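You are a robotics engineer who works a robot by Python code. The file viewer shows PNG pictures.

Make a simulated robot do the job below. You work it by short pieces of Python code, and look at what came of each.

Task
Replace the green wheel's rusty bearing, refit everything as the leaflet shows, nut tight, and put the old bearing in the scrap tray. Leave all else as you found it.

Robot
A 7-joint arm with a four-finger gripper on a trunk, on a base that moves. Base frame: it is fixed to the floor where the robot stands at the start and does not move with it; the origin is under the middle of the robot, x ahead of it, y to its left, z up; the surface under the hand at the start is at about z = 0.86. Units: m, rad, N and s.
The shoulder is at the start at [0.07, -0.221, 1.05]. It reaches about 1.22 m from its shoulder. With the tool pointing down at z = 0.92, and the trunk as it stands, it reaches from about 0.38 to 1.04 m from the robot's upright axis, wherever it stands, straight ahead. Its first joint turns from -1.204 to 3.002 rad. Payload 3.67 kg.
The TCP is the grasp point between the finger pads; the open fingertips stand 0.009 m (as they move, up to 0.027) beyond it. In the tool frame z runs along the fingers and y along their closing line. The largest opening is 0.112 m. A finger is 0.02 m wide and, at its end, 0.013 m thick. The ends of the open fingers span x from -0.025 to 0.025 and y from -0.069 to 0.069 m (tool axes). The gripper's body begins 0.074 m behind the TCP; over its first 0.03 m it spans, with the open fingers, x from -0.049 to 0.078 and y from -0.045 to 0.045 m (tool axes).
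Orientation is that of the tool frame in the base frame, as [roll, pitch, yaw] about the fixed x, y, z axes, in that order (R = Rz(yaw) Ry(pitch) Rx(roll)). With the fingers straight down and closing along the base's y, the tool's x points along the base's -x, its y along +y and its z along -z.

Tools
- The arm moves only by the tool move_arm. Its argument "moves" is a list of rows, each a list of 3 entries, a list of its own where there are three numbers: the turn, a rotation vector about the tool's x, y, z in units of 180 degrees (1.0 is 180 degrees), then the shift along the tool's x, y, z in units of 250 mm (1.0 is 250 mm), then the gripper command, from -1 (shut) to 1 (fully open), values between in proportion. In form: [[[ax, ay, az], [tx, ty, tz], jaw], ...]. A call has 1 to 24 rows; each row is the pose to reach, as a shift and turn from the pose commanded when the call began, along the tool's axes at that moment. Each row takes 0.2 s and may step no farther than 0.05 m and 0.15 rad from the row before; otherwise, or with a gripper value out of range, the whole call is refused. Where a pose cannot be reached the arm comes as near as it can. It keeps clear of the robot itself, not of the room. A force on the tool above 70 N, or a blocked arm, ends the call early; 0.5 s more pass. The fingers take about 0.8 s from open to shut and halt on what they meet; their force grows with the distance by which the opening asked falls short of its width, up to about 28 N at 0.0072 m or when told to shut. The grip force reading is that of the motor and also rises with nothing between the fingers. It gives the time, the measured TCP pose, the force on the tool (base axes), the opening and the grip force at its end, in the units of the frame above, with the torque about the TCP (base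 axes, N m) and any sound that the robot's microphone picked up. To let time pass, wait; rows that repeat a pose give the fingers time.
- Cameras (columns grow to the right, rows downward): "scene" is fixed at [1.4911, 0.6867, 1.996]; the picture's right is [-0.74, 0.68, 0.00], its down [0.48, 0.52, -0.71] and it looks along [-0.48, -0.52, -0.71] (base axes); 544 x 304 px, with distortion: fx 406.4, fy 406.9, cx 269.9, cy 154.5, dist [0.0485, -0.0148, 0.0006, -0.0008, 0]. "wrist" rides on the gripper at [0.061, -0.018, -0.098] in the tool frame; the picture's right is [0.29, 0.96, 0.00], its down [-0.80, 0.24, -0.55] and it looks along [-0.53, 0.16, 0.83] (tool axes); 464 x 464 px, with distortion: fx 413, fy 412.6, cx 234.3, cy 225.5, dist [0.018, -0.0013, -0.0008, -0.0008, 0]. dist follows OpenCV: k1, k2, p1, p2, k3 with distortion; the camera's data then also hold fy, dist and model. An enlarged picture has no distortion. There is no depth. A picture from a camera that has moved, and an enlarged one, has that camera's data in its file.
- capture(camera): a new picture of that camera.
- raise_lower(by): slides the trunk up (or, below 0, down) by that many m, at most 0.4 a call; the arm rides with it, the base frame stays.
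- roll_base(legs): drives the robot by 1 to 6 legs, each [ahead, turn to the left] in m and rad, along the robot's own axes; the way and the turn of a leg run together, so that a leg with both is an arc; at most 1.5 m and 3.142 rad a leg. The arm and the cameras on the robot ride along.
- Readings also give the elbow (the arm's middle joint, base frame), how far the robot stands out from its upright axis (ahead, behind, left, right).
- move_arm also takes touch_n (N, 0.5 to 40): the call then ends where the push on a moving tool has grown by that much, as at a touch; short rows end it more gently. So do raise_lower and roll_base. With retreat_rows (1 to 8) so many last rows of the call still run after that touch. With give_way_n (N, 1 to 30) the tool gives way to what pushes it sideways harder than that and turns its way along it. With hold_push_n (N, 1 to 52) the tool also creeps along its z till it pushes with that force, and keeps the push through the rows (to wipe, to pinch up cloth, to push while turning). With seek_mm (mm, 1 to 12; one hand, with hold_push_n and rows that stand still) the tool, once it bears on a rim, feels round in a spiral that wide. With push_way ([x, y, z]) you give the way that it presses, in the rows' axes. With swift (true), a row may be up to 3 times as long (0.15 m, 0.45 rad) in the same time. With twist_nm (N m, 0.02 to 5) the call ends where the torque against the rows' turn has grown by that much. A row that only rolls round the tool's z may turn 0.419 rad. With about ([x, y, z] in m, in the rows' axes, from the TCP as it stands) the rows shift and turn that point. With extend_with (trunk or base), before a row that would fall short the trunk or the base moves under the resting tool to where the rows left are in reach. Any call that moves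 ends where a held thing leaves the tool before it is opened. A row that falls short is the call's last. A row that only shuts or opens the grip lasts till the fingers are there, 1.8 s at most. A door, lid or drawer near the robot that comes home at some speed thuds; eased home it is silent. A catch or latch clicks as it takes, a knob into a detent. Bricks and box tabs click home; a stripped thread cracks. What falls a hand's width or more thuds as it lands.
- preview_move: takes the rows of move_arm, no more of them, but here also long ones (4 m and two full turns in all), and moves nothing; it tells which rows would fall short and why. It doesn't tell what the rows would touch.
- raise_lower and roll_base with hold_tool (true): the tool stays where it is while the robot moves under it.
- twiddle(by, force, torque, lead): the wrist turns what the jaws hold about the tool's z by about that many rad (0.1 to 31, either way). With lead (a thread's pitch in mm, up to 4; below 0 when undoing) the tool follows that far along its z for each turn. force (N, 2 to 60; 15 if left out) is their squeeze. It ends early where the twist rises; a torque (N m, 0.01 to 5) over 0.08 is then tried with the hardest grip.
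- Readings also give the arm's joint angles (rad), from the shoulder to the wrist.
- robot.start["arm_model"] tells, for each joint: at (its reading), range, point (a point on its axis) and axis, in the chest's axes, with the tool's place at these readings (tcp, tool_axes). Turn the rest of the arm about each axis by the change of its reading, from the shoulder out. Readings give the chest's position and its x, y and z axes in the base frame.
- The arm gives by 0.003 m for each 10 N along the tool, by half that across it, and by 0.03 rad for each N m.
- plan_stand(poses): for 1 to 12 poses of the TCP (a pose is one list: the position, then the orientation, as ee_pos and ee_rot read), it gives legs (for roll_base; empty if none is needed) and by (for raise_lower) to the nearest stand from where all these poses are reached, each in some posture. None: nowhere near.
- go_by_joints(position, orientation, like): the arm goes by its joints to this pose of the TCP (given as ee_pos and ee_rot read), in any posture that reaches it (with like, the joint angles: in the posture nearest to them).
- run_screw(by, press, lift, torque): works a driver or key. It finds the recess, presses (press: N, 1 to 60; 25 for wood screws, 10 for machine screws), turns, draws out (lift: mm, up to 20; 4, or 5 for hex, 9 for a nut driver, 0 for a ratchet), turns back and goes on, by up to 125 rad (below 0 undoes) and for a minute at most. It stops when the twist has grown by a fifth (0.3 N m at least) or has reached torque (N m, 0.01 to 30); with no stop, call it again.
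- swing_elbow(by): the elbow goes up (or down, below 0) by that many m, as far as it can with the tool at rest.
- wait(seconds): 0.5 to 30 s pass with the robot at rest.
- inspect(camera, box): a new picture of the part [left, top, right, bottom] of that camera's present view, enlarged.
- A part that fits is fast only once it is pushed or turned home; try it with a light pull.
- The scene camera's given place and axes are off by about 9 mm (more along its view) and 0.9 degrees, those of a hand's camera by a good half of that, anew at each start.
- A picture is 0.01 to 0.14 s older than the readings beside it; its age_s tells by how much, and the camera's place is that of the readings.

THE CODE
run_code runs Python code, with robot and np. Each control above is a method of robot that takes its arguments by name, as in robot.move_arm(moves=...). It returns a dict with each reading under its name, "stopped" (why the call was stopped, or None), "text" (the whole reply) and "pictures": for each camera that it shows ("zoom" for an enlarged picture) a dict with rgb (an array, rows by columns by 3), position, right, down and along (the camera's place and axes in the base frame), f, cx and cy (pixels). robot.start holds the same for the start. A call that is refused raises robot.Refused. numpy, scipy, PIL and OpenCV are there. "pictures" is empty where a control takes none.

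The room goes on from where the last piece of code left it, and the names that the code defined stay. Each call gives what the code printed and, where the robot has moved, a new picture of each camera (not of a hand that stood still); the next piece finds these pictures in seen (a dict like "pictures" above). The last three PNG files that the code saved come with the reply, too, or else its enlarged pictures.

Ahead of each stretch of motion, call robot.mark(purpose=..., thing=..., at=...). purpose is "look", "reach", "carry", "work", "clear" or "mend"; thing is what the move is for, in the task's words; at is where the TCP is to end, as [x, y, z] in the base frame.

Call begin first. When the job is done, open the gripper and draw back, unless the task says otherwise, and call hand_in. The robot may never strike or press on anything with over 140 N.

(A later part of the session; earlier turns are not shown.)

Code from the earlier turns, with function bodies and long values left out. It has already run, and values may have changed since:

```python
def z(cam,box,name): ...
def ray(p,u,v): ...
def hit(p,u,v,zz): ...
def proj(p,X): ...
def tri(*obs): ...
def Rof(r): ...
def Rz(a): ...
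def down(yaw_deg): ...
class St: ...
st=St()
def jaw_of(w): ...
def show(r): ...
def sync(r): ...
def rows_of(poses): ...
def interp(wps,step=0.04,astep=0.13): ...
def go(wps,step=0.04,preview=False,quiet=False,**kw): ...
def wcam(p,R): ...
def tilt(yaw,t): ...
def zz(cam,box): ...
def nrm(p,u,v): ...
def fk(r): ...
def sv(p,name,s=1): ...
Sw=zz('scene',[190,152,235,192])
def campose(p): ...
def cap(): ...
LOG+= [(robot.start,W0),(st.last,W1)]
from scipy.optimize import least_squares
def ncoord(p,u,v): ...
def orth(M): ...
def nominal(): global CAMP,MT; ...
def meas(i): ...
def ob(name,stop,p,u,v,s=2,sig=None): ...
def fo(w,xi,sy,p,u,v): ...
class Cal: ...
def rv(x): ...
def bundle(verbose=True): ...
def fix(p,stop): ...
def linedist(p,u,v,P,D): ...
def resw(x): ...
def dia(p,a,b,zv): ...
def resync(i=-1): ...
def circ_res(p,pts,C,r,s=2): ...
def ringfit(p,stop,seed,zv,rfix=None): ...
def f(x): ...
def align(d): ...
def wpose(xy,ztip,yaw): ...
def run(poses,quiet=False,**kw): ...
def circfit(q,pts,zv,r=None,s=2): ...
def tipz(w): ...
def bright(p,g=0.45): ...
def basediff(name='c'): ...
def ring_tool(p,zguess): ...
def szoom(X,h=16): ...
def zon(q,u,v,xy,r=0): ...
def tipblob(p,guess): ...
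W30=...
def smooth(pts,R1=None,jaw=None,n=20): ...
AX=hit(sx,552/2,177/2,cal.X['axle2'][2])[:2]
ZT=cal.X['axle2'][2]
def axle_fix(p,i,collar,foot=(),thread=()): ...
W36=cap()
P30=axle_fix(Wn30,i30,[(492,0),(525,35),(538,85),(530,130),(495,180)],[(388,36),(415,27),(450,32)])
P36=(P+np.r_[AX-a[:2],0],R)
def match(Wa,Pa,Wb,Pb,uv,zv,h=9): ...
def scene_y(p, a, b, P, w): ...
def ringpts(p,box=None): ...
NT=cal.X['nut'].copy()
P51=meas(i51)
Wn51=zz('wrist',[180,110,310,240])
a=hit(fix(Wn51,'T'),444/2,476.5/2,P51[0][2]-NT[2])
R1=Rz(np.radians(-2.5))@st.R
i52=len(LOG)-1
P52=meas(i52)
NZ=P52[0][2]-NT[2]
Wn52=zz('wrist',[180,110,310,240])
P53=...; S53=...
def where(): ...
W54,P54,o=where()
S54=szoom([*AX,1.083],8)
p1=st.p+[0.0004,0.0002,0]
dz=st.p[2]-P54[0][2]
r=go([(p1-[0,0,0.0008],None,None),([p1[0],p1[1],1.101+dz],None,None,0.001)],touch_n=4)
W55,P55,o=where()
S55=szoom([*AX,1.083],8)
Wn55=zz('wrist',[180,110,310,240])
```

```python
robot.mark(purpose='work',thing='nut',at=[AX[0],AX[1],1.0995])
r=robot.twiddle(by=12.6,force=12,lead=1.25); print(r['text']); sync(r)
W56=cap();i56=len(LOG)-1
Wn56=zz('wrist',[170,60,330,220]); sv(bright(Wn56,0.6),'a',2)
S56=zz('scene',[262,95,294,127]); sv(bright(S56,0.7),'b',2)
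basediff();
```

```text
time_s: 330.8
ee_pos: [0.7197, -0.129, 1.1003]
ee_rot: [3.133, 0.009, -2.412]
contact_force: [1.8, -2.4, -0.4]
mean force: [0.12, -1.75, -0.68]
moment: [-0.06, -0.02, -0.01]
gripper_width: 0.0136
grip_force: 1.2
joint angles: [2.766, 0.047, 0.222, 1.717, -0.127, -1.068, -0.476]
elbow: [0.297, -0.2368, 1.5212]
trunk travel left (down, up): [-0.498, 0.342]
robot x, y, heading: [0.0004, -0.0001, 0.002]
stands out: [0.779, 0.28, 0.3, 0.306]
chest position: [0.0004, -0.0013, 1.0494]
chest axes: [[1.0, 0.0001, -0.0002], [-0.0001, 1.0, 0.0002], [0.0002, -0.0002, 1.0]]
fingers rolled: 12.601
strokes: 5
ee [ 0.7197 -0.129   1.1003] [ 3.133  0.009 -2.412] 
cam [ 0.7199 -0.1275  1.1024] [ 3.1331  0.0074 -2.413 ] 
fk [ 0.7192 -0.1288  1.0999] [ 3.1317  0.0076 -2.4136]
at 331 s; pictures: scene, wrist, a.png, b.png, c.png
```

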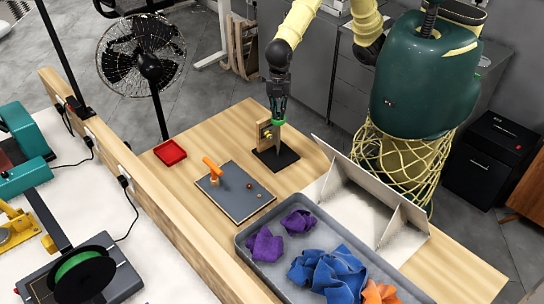

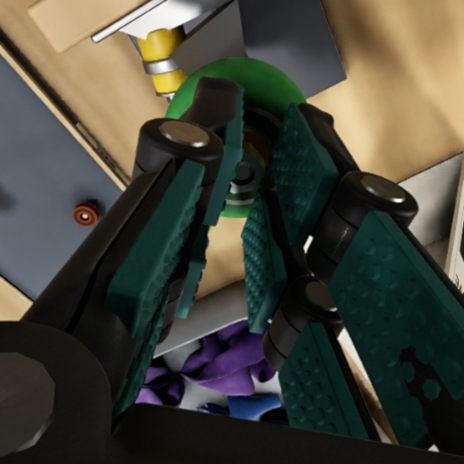

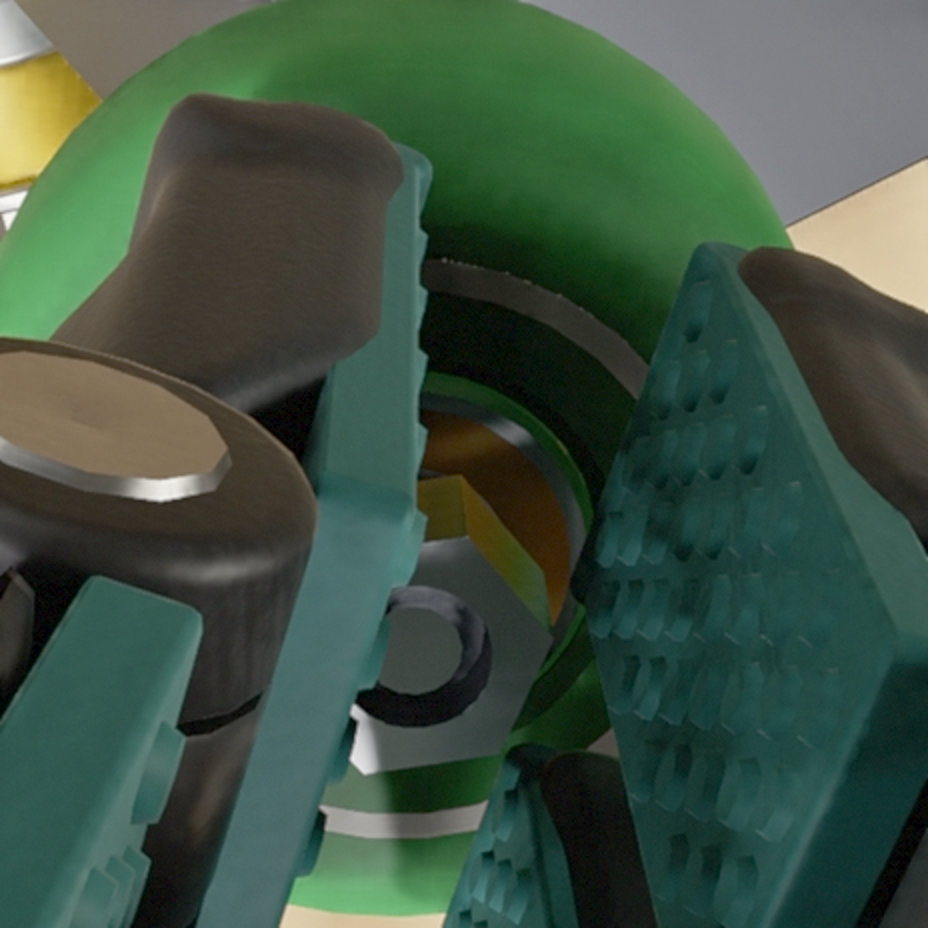

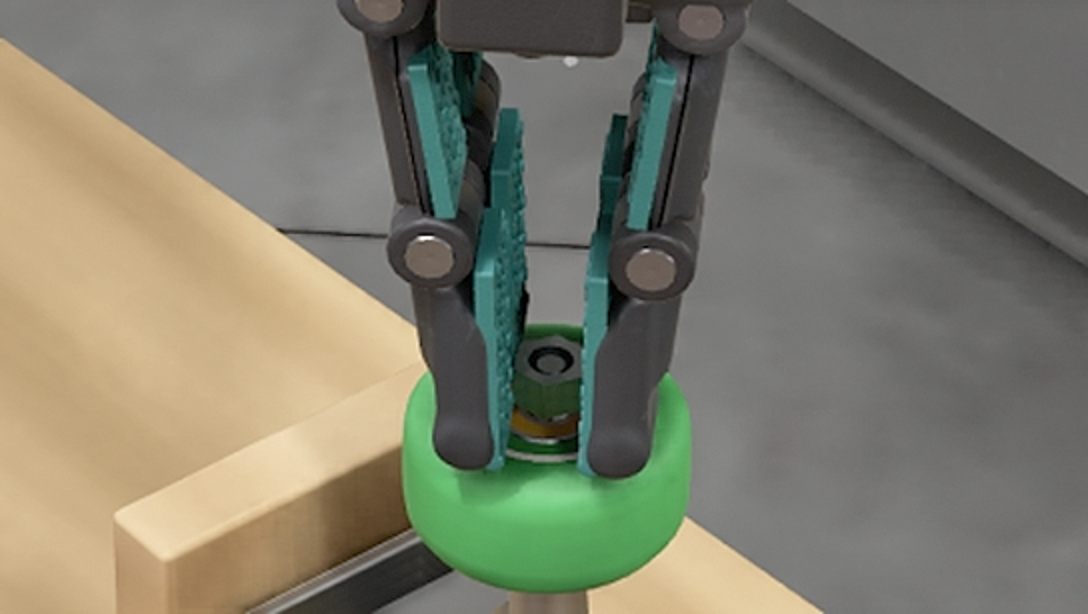

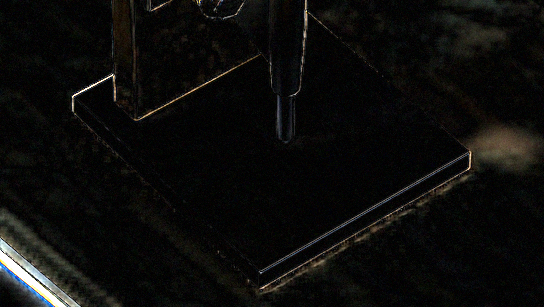

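```python
resync()
a=hit(fix(Wn56,'T'),412/2,651/2,st.p[2]-ZT);print(a)
r=go([(st.p+st.R@np.r_[a[:2]*0.7,0],down(42),None)],quiet=True)
r=robot.twiddle(by=14,force=12,lead=1.0); print(r['text']); sync(r)
W57=cap();i57=len(LOG)-1
Wn57=zz('wrist',[170,60,330,220]); sv(bright(Wn57,0.6),'a',2)
S57=zz('scene',[262,95,294,127]); sv(bright(S57,0.7),'b',2)
basediff();
```

```text
pose [ 0.7196 -0.1284  1.1009] [ 3.1326  0.008  -2.4128]
[ 0.0016 -0.001   0.0207]
time_s: 375.4
ee_pos: [0.7185, -0.1288, 1.0979]
ee_rot: [3.139, -0.003, -0.473]
contact_force: [-1.2, 1.4, -0.7]
mean force: [-0.58, 1.56, 0.28]
moment: [0.01, 0.01, 0.24]
gripper_width: 0.0138
grip_force: 0.0
joint angles: [2.597, 0.401, 0.639, 1.721, -0.663, -1.234, -1.977]
elbow: [0.343, -0.4058, 1.4555]
trunk travel left (down, up): [-0.499, 0.341]
robot x, y, heading: [0.0004, -0.0001, 0.002]
stands out: [0.804, 0.28, 0.3, 0.498]
chest position: [0.0003, -0.0013, 1.0493]
chest axes: [[1.0, 0.0, -0.0001], [0.0, 1.0, 0.0002], [0.0001, -0.0002, 1.0]]
fingers rolled: 12.723
strokes: 8
stopped: it turns too hard, or the strokes slip, at about 1.02 N m
ee [ 0.7185 -0.1288  1.0979] [ 3.139 -0.003 -0.473] 
cam [ 0.7203 -0.1283  1.0987] [ 3.1386 -0.0041 -0.4741] 
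fk [ 0.7186 -0.1288  1.0974] [ 3.1382 -0.0037 -0.4717]
at 375 s; pictures: scene, wrist, a.png, b.png, c.png
```

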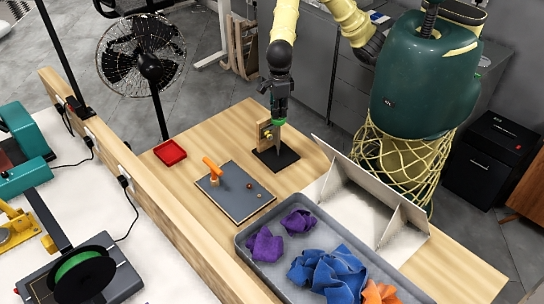

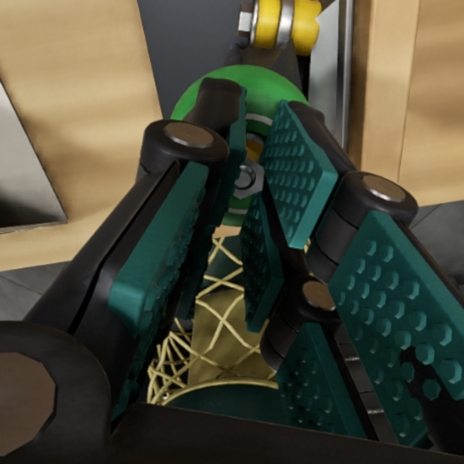

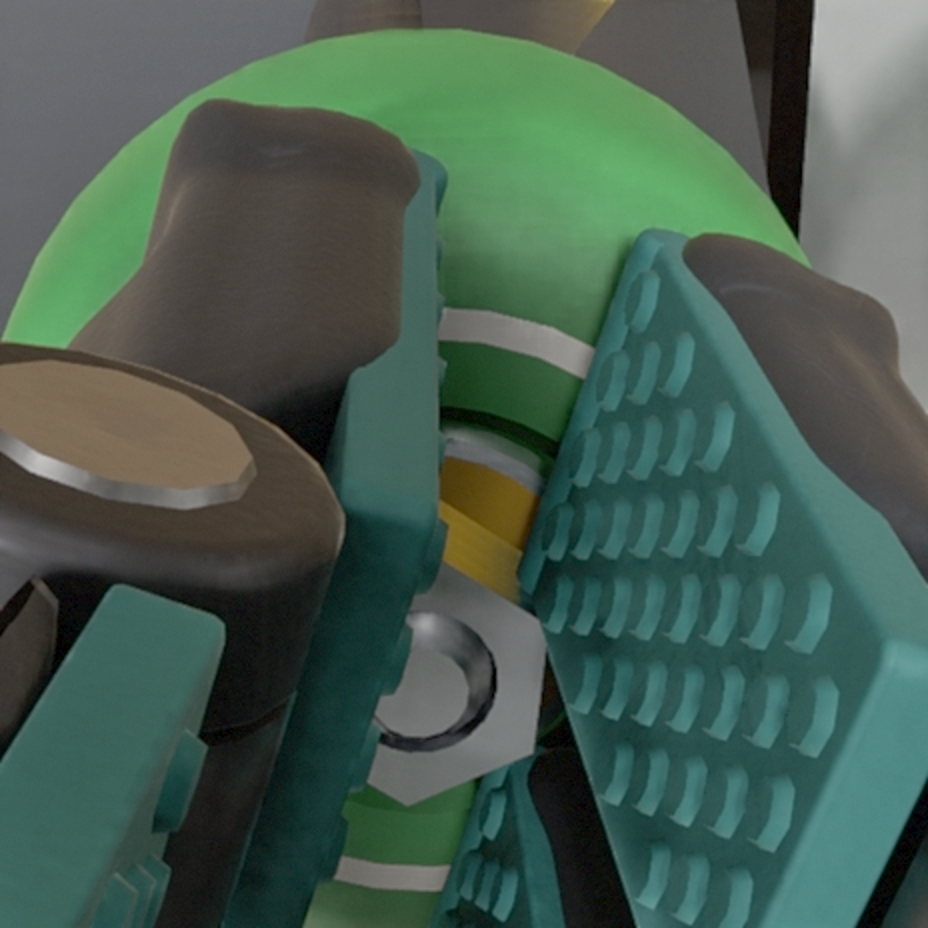

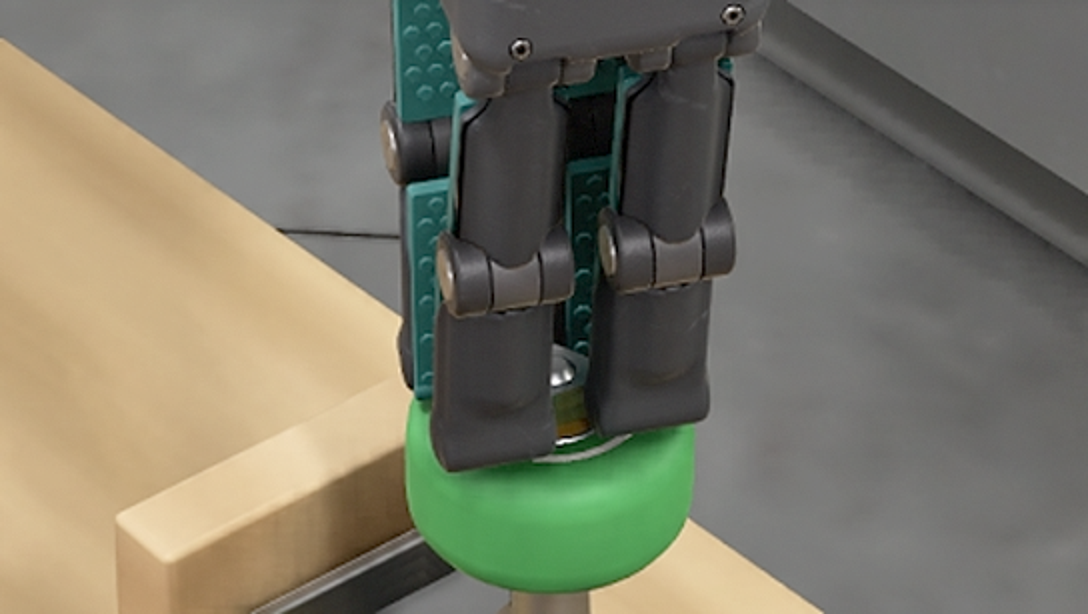

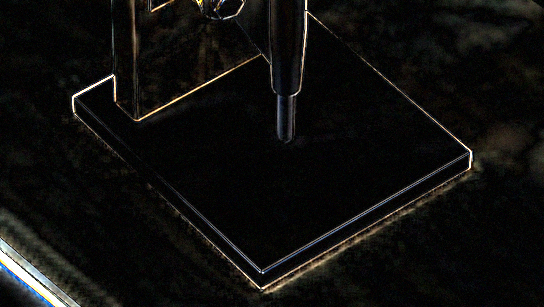

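```python
resync();p0=st.p.copy();st.jaw=jaw_of(0.0138)
Sw3=zz('scene',[190,152,235,192]); sv(Sw3,'c',2)
robot.mark(purpose='clear',thing='nut',at=(p0+[0,0,0.03]).tolist())
r=go([(p0,None,jaw_of(0.028)),(p0+[0,0,0.03],None,jaw_of(0.04),0.015)])
W58=cap();i58=len(LOG)-1
Wn58=zz('wrist',[180,70,310,200]); sv(bright(Wn58,0.8),'a',2)
Sn4=zz('scene',[268,108,288,124]);sv(Sn4,'b',2)
```

```text
pose [ 0.7191 -0.1286  1.098 ] [ 3.1386 -0.0036 -0.4729]
{'time_s': 377.1, 'ee_pos': [0.7202, -0.1277, 1.1285], 'ee_rot': [-3.141, 0.0, -0.476], 'contact_force': [0.5, 0.7, 0.0], 'moment': [0.0, 0.03, -0.03], 'gripper_width': 0.0399, 'grip_force': 0.1, 'joint angles': [2.618, 0.398, 0.651, 1.684, -0.639, -1.283, -1.99], 'stopped': None}
["joints allow a turn about the tool's z of: [3.316, -1.222]"]
cmd [ 0.7191 -0.1286  1.128 ]
ee [ 0.7202 -0.1277  1.1285] [-3.141  0.    -0.476] 
cam [ 0.7203 -0.127   1.1296] [ 3.1404 -0.0001 -0.4754] 
fk [ 0.7197 -0.1284  1.128 ] [ 3.1412 -0.0024 -0.4765]
at 377 s; pictures: scene, wrist, c.png, a.png, b.png
```

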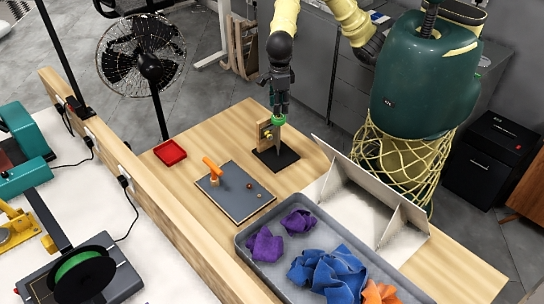

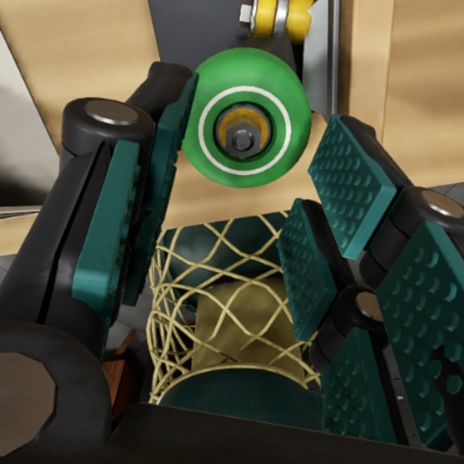

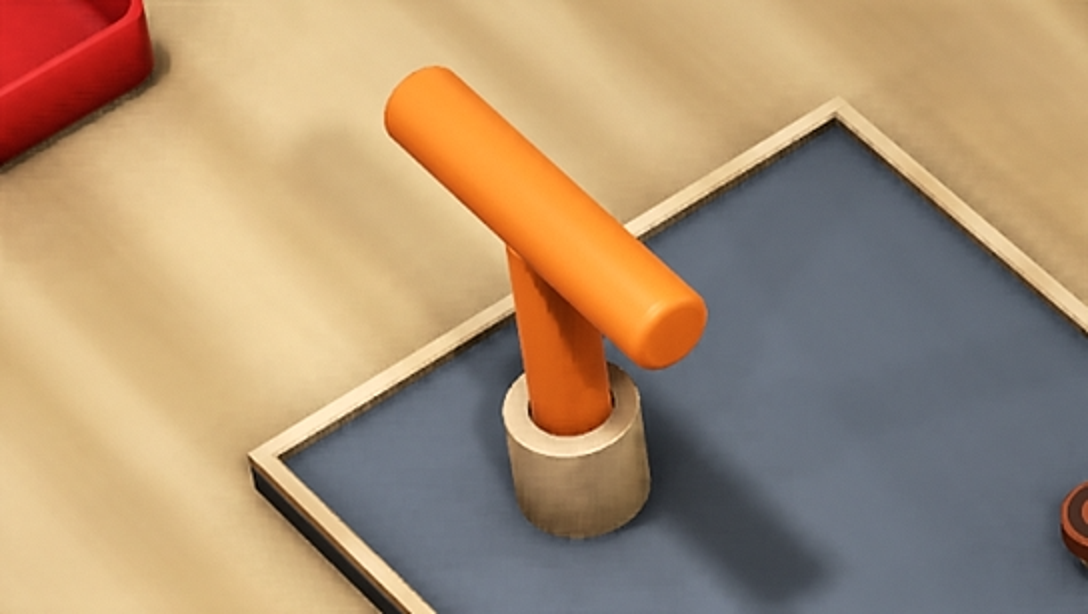

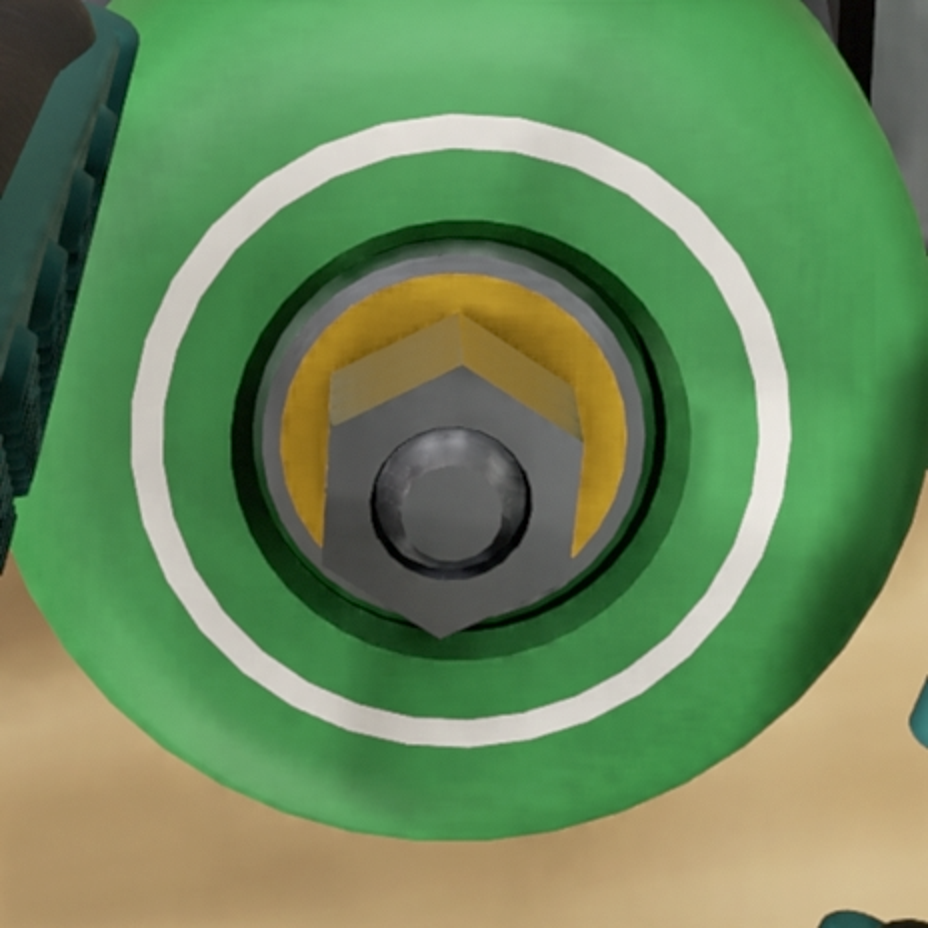

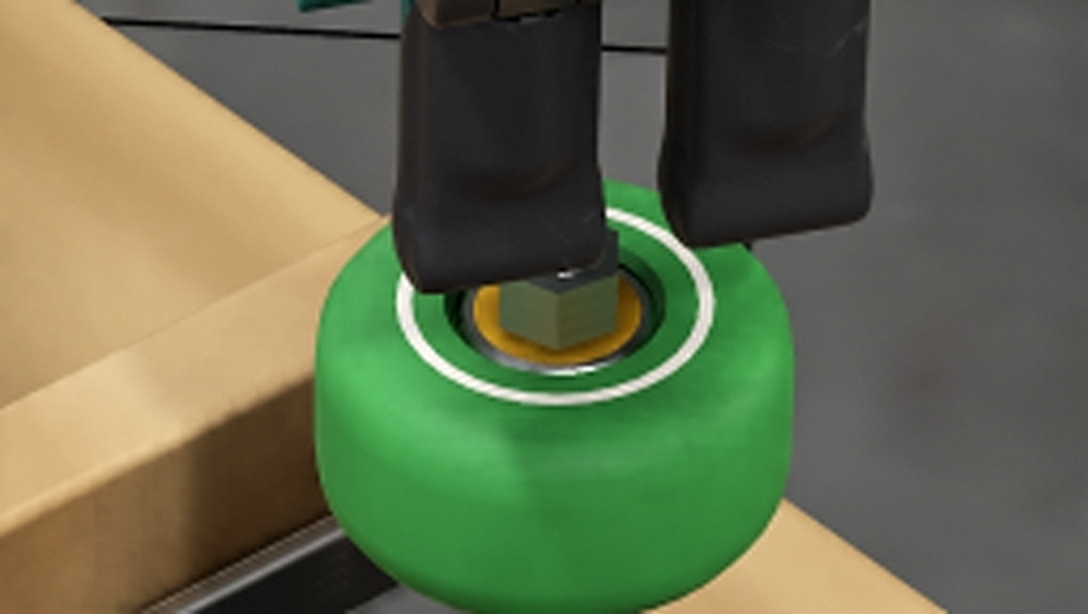

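```python
w=fix(Wn58,i58);a=hit(w,451/2,514/2,ZT);print(a,[(h,(hit(w,451/2,505/2,ZT-h)-a)[:2]) for h in(0.001,0.0014,0.002)])
cs=[hit(w,u/2,v/2,ZT-0.0014) for u,v in[(461,365),(582,441),(570,577),(441,639),(322,566),(330,427)]];cm=np.mean(cs,0)
an=[np.degrees(np.arctan2(*(c-cm)[[1,0]]))%60 for c in cs];print(np.round(an,1));NA=np.mean(an)
sw3=fix(Sw3,'S');sw=fix(Sw,'S')
def wfit(q,bar,stem,end):
    def f(x):
        C=np.r_[x[:2],0.9672];R=Rz(x[2]);D=R[:,1]
        return np.array([linedist(q,u/2,v/2,C,D)-0.0102 for u,v in bar]+[linedist(q,u/2,v/2,C,R[:,2])-0.0095 for u,v in stem]+list((proj(q,C+D*0.0495)[0]-np.array(end)/2)*0.0005))*1000
    s=least_squares(f,[0.99,-0.177,0],x_scale=0.001);print(s.x,s.fun.round(1));return s.x
x0=wfit(sw,[(440,94),(660,281),(380,161),(600,357)],[(486,270),(505,400),(581,350),(588,405)],(657,337))
x1=wfit(sw3,[(465,82),(680,279),(405,149),(618,353)],[(507,260),(528,400),(603,350),(611,402)],(674,332))
HO=hit(sw3,572/2,409/2,0.9007)[:2];print(HO,hit(sw,551/2,417/2,0.9007))
WP=np.r_[np.array([0.9935,-0.1785])+x1[:2]-x0[:2],0.969];wy=91.5+np.degrees(x1[2]-x0[2]);print(WP,wy)
resync()
robot.mark(purpose='reach',thing='T-wrench',at=WP.tolist())
r=run(smooth([[0.80,-0.143,1.135],[0.93,-0.166,1.10],[WP[0]-0.005,WP[1],1.04],WP+[0,0,0.02]],down(wy),jaw_of(0.045),n=14))
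W59=cap();i59=len(LOG)-1
Wb59=zz('wrist',[110,0,464,354]); sv(Wb59,'a',2)
Sn5=zz('scene',[268,108,288,124]);sv(Sn5,'b',2)
```

```text
[ 0.7202 -0.1285  1.0801] [(0.001, array([ 0.0001, -0.    ])), (0.0014, array([-0.0001, -0.    ])), (0.002, array([-0.0003,  0.    ]))]
[46.  46.3 46.5 45.9 46.  45.3]
[ 0.994 -0.178  0.026] [ 0.2  0.2  0.   0.9 -0.5  0.2 -0.1 -0.4 -0.5  0.4]
[ 0.9889 -0.1766 -0.007 ] [ 0.2  0.1  0.   1.  -0.3  0.2 -0.2 -0.2 -0.6  0.5]
[ 0.9892 -0.1758] [ 0.9944 -0.1771  0.9007]
[ 0.9883 -0.1771  0.969 ] 89.61312099702212
pose [ 0.7201 -0.1277  1.1287] [ 3.1413 -0.0008 -0.476 ]
{'time_s': 380.4, 'ee_pos': [0.986, -0.1799, 0.9866], 'ee_rot': [3.137, -0.003, -1.579], 'contact_force': [-0.1, 0.3, 0.4], 'moment': [0.0, -0.04, 0.01], 'gripper_width': 0.046, 'grip_force': 0.1, 'joint angles': [2.135, 0.14, 0.429, 0.904, -0.45, -1.323, -1.314], 'stopped': None}
["joints allow a turn about the tool's z of: [4.712, -1.92]"]
cmd [ 0.9883 -0.1771  0.989 ]
ee [ 0.986  -0.1799  0.9866] [ 3.137 -0.003 -1.579] 
cam [ 0.9873 -0.179   0.9875] [ 3.1367 -0.0034 -1.5785] 
fk [ 0.9857 -0.1795  0.9876] [ 3.1353 -0.0034 -1.5793]
at 380 s; pictures: scene, wrist, a.png, b.png
```

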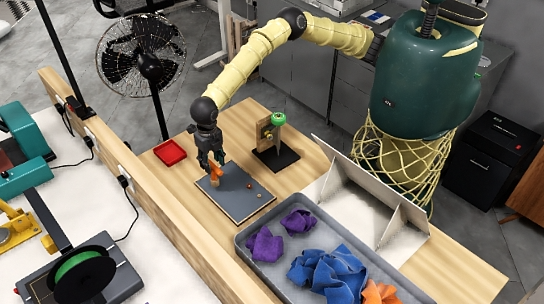

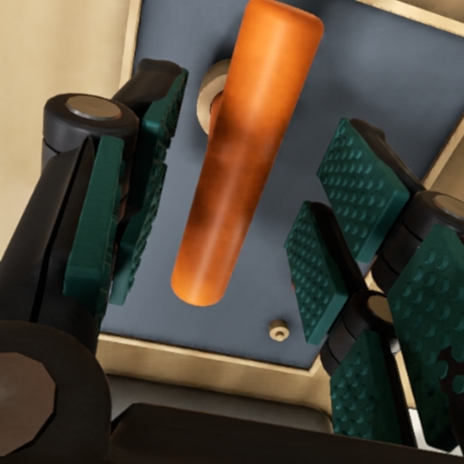

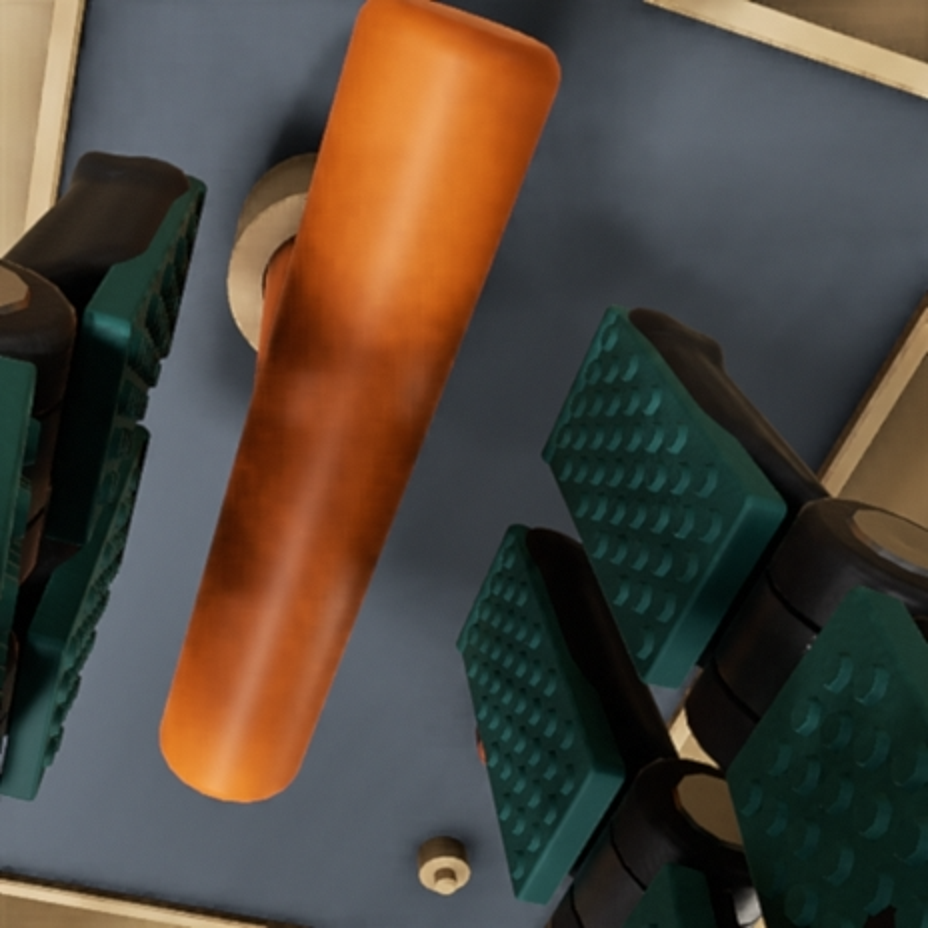

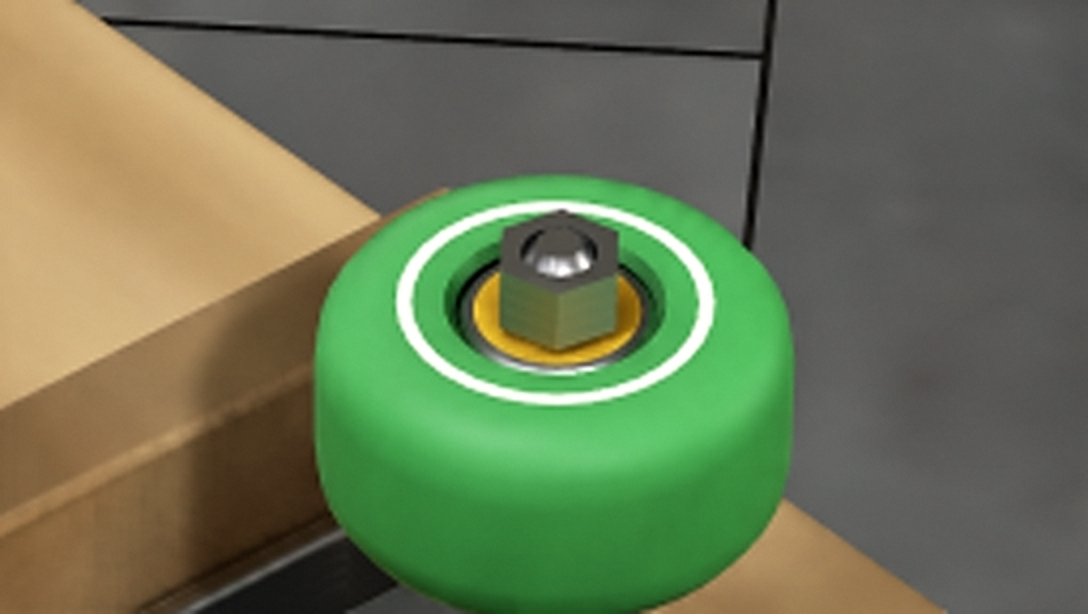

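```python
resync();w=fix(Wb59,i59)
def f(x):
    C=np.array([x[0],WP[1],0.9672]);D=Rz(x[1])[:,1]
    return np.array([linedist(w,u/2,v/2,C,D)-0.0102 for u,v in[(355,25),(300,228),(240,440),(163,725),(556,90),(430,425),(302,765)]])*1000
s=least_squares(f,[0.988,0],x_scale=0.001);print(s.x,s.fun.round(1))
Xo=circfit(w,[(300,192),(262,212),(237,248),(228,290),(236,325),(255,350)],0.9007,1)
h=least_squares(lambda x:(np.linalg.norm(Xo-x,axis=1)-0.016)*1000,HO,x_scale=0.001);print(h.x,h.fun.round(1))
wy=90+np.degrees(s.x[1]);WP=np.array([s.x[0],(h.x[1]+WP[1])/2,0.969]);print(WP,wy)
r=go([(WP,down(wy),jaw_of(0.03),0.007),(WP,None,-1)])
W60=cap();WG2=meas(len(LOG)-1)
AX=hit(fix(Sn5,'S'),560/2,242/2,ZT)[:2];print(AX)
if 0.018<r['gripper_width']<0.022:
    resync();p0=st.p.copy()
    robot.mark(purpose='carry',thing='T-wrench',at=[AX[0],AX[1],1.171])
    r=go([(p0+[0,0,0.04],None,None,0.0135)],quiet=True)
    r=run(smooth([[0.965,-0.173,1.10],[0.88,-0.158,1.19],[0.77,-0.138,1.215],[0.725,-0.130,1.207],[*AX,1.188]],down(NA+30),n=14))
    W61=cap();i61=len(LOG)-1
    S61=zz('scene',[265,98,291,124]); sv(S61,'a',2)
    Wt61=zz('wrist',[205,55,265,115]); sv(Wt61,'b',2)
    Wt61b=zz('wrist',[170,0,290,120]); sv(Wt61b,'c',2)
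```

```text
pose [ 0.9863 -0.1795  0.9872] [ 3.1363 -0.0033 -1.5789]
[ 0.9891 -0.006 ] [-0.1 -0.2  0.  -0.1 -0.2 -0.1 -0.1]
[ 0.9885 -0.1783] [ 0.2  0.  -0.3 -0.   0.2  0. ]
[ 0.9891 -0.1777  0.969 ] 89.65675760280806
{'time_s': 381.8, 'ee_pos': [0.9903, -0.1767, 0.9705], 'ee_rot': [-3.139, -0.002, -1.578], 'contact_force': [-0.2, -1.4, 0.4], 'moment': [-0.02, 0.02, -0.02], 'gripper_width': 0.0198, 'grip_force': 27.8, 'joint angles': [2.121, 0.138, 0.426, 0.913, -0.452, -1.29, -1.311], 'stopped': None}
["joints allow a turn about the tool's z of: [4.712, -1.92]"]
cmd [ 0.9891 -0.1777  0.969 ]
ee [ 0.9903 -0.1767  0.9705] [-3.139 -0.002 -1.578] 
cam [ 0.9899 -0.1773  0.9726] [-3.1361 -0.0013 -1.5797] 
fk [ 0.9889 -0.1767  0.9704] [-3.1379 -0.0017 -1.5778]
[ 0.7191 -0.1283]
pose [ 0.9897 -0.1769  0.9712] [-3.1377 -0.0017 -1.5785]
{'time_s': 385.9, 'ee_pos': [0.7186, -0.1286, 1.1868], 'ee_rot': [-3.141, 0.004, -1.813], 'contact_force': [0.3, -0.1, 0.1], 'moment': [-0.04, 0.01, 0.0], 'gripper_width': 0.0198, 'grip_force': 27.7, 'joint angles': [2.772, 0.206, 0.414, 1.609, -0.339, -1.274, -0.899], 'stopped': None}
["joints allow a turn about the tool's z of: [2.094, -2.618]"]
cmd [ 0.7191 -0.1283  1.188 ]
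ee [ 0.7186 -0.1286  1.1868] [-3.141  0.004 -1.813] 
cam [ 0.72   -0.1275  1.1892] [-3.1415  0.0034 -1.814 ] 
fk [ 0.7175 -0.1276  1.1893] [-3.1393  0.0038 -1.8106]
at 386 s; pictures: scene, wrist, a.png, b.png, c.png
```

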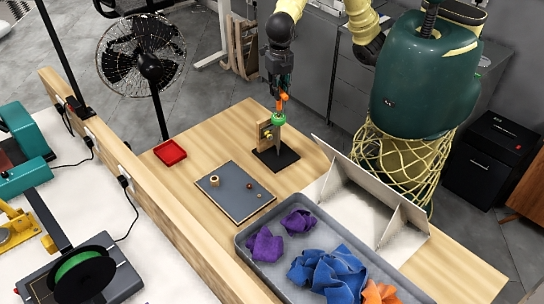

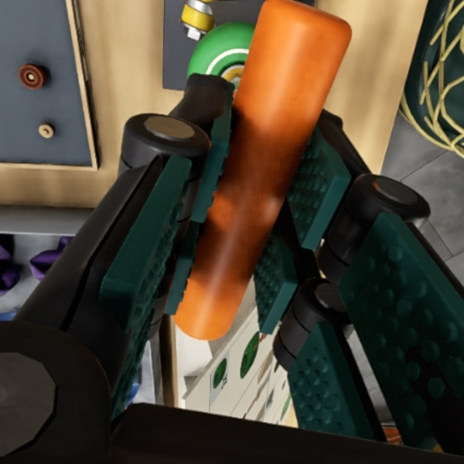

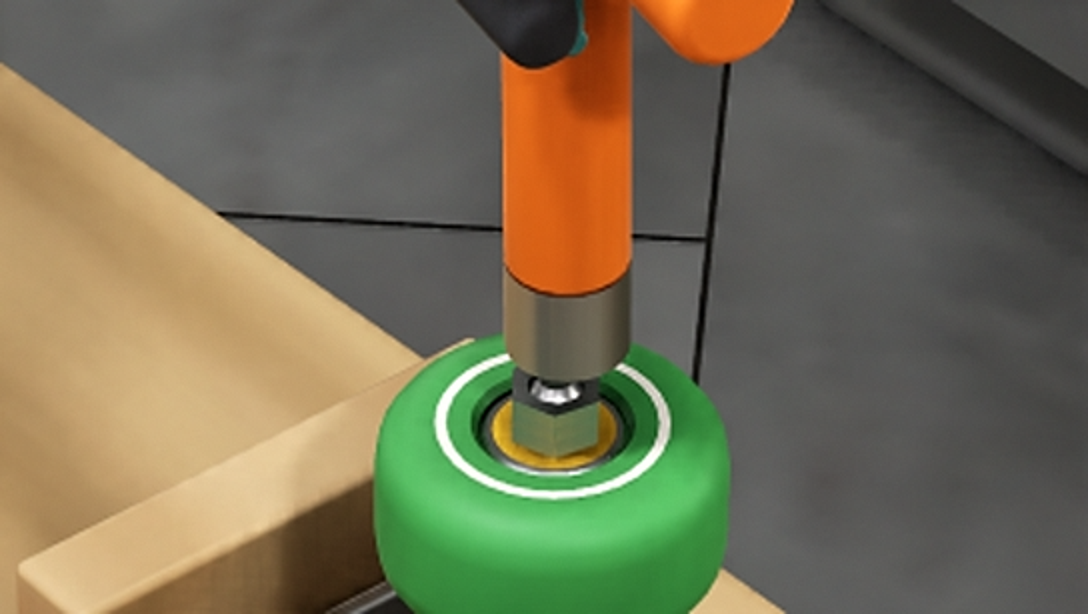

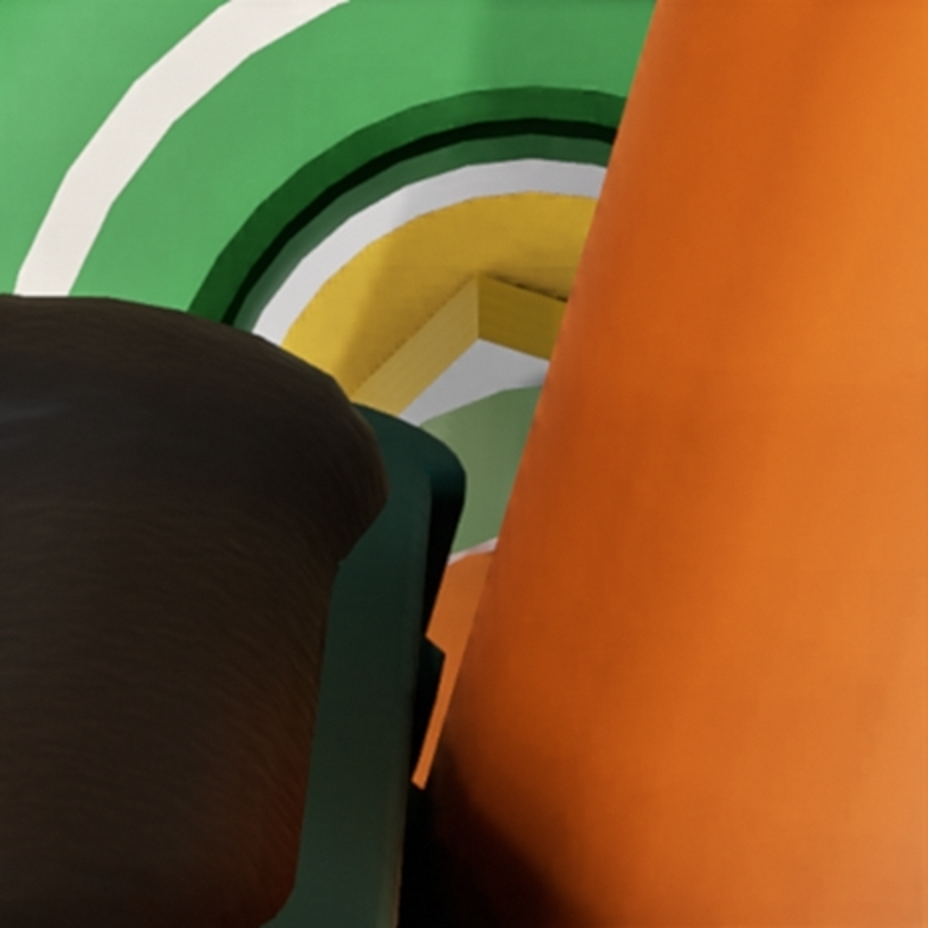

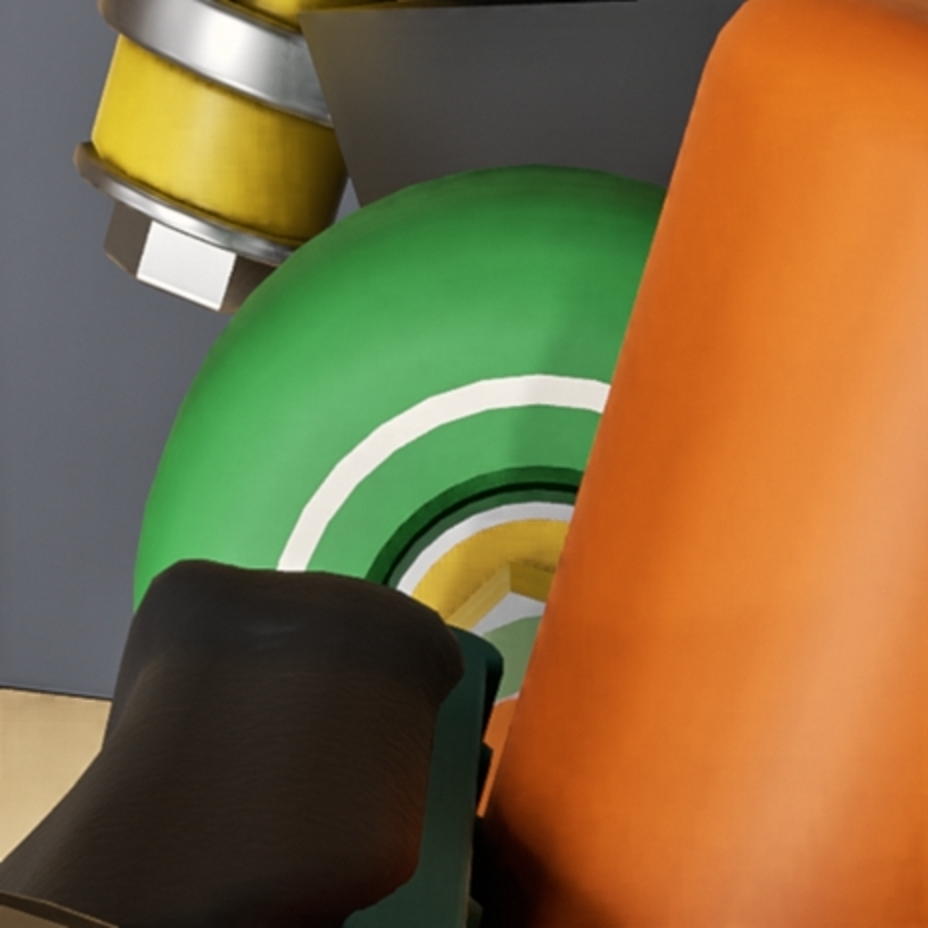

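```python
Wold2=zz('wrist',[0,45,100,145])
P,R=meas(i61);c=hit(fix(Wt61,i61),479/2,338/2,ZT-0.0014)
cands=[AX+0.00752*np.array([np.cos(t),np.sin(t)]) for t in np.radians(NA+60*np.arange(6))];k=np.argmin([np.linalg.norm(q-c[:2]) for q in cands])
P61=(P+np.r_[cands[k]-c[:2],0],R);print(P,P61[0])
s6=fix(S61,'S');w6=fix(Wt61,P61)
def f(x):
    C=x[:3];r=0.0095;D=(P61[0]-C);D=D/np.linalg.norm(D)*0.0165
    return np.array(circ_res(s6,[(503,338),(519,368),(566,381),(613,369),(631,340)],C,r)+circ_res(s6,[(503,258),(522,285),(567,297),(612,286),(632,259)],C+D,r)+circ_res(w6,[(419,424),(460,405),(500,392),(540,386)],C,r)+circ_res(w6,[(450,560),(490,547)],C+D,r))*1000
s=least_squares(f,[0.718,-0.128,1.087],x_scale=0.001);WTIP=R.T@(s.x-P61[0]);print(s.x,s.fun.round(2),WTIP,AX-s.x[:2])
WA=align([WTIP[0]*0.5,WTIP[1],WTIP[2]])
st.p,st.R=P61
yw=NA+30
tgt=s.x[:2]+(AX-s.x[:2])*0.75
r=run([(*wpose(tgt,1.085,yw),-1),(*wpose(tgt,1.0825,yw),-1)],quiet=True)
W62=cap();i62=len(LOG)-1
S62=zz('scene',[265,98,291,124]); sv(S62,'a',2)
Wt62=zz('wrist',[205,55,265,115]); sv(Wt62,'b',2)
```

```text
[ 0.7187 -0.1279  1.1884] [ 0.7192 -0.1277  1.1884]
[ 0.718  -0.127   1.0872] [ 0.16  0.03 -0.3  -0.19  0.02 -0.    0.11  0.19  0.23  0.18 -0.01 -0.03
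 -0.03 -0.07  0.03  0.02] [-0.      0.0014  0.1012] [ 0.0011 -0.0013]
ee [ 0.7184 -0.1288  1.1829] [-3.134 -0.002 -1.813] 
cam [ 0.7204 -0.1301  1.1828] [-3.1341 -0.0002 -1.8138] 
fk [ 0.719  -0.1299  1.1826] [-3.1339 -0.0019 -1.8143]
at 387 s; pictures: scene, wrist, a.png, b.png
```

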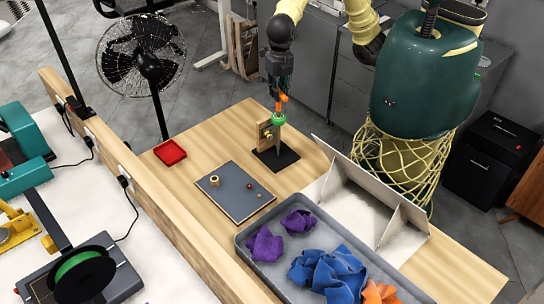

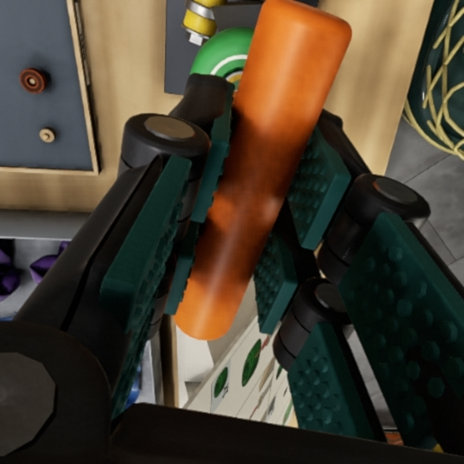

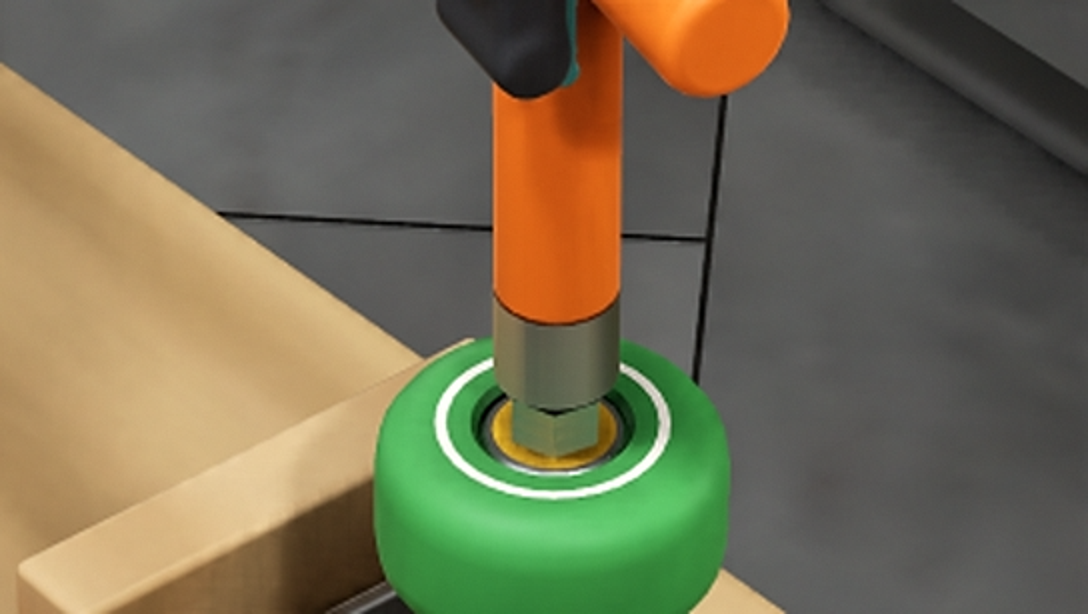

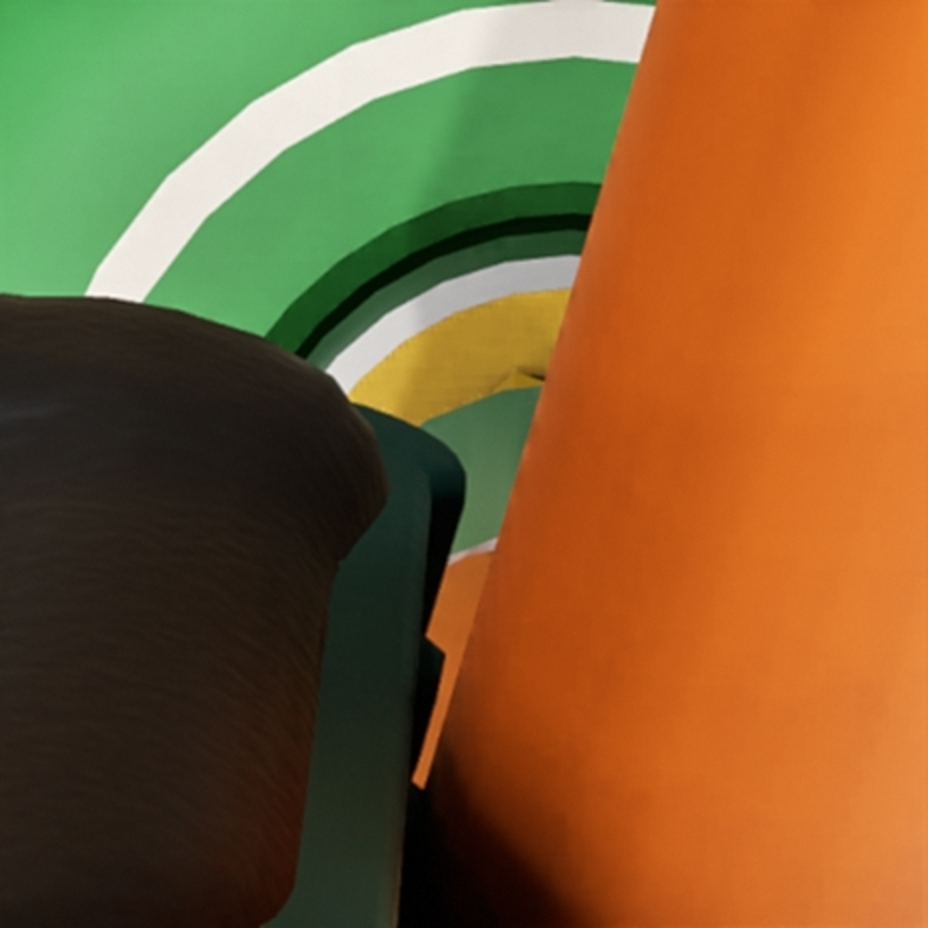

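```python
P,R=meas(i62);cb0=hit(fix(Wt61,P61),478/2,274/2,1.070);cb=hit(fix(Wt62,i62),517/2,368/2,1.070)
tip=P+(cb0-cb)+R@WTIP;print(tip,AX-tip[:2])
tgt=tgt+np.clip(AX-tip[:2],-0.001,0.001)*0.6
robot.mark(purpose='work',thing='nut',at=wpose(AX,1.072,yw)[0].tolist())
r=run([(*wpose(tgt,zv,yw),-1) for zv in np.arange(1.0815,1.072,-0.001)],touch_n=4)
W63=cap();P,R=meas(len(LOG)-1);tip=P+R@WTIP;print('tip',tip)
BASE1=zz('scene',[248,138,304,176])
if not r['stopped']:
    for k in range(4):
        yw-=3
        r=run([(*wpose(tgt,1.0725,yw),-1)],quiet=True)
        print(round(yw,1),round(np.degrees(r['ee_rot'][2])+180,1),r['contact_force'],r['moment'],r['gripper_width'],r['stopped'],[l for l in r['text'].split('\n') if 'sound' in l or 'heard' in l])
        if r['stopped'] or abs(r['moment'][2])>0.6: break
S63=zz('scene',[265,98,291,124]); sv(S63,'a',2)
BASE0=BASE1;basediff();
```

```text
[ 0.7192 -0.1284  1.0815] [-0.0001  0.0001]
{'time_s': 389.0, 'ee_pos': [0.7194, -0.1299, 1.1709], 'ee_rot': [-3.134, 0.001, -1.813], 'contact_force': [1.8, 1.0, -1.4], 'moment': [0.13, -0.08, 0.02], 'gripper_width': 0.0198, 'grip_force': 27.6, 'joint angles': [2.766, 0.206, 0.407, 1.635, -0.349, -1.237, -0.894], 'stopped': None}
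["joints allow a turn about the tool's z of: [2.094, -2.618]"]
cmd [ 0.7188 -0.1279  1.1737]
ee [ 0.7194 -0.1299  1.1709] [-3.134  0.001 -1.813] 
cam [ 0.7203 -0.1292  1.1735] [-3.1312  0.0021 -1.8117] 
fk [ 0.7183 -0.1287  1.1726] [-3.1321  0.0019 -1.8105]
tip [ 0.7189 -0.1289  1.0711]
73.0 73.1 [0.6, 1.4, -0.1] [0.14, -0.01, -0.01] 0.0198 None []
70.0 69.9 [0.2, 0.4, -0.7] [0.07, -0.02, 0.06] 0.0198 None []
67.0 68.3 [2.8, 2.5, -2.0] [0.21, -0.09, 0.52] 0.0202 None []
64.0 65.8 [4.7, 0.9, -0.5] [0.1, -0.13, 0.76] 0.0209 None []
at 391 s; pictures: scene, wrist, a.png, c.png
```

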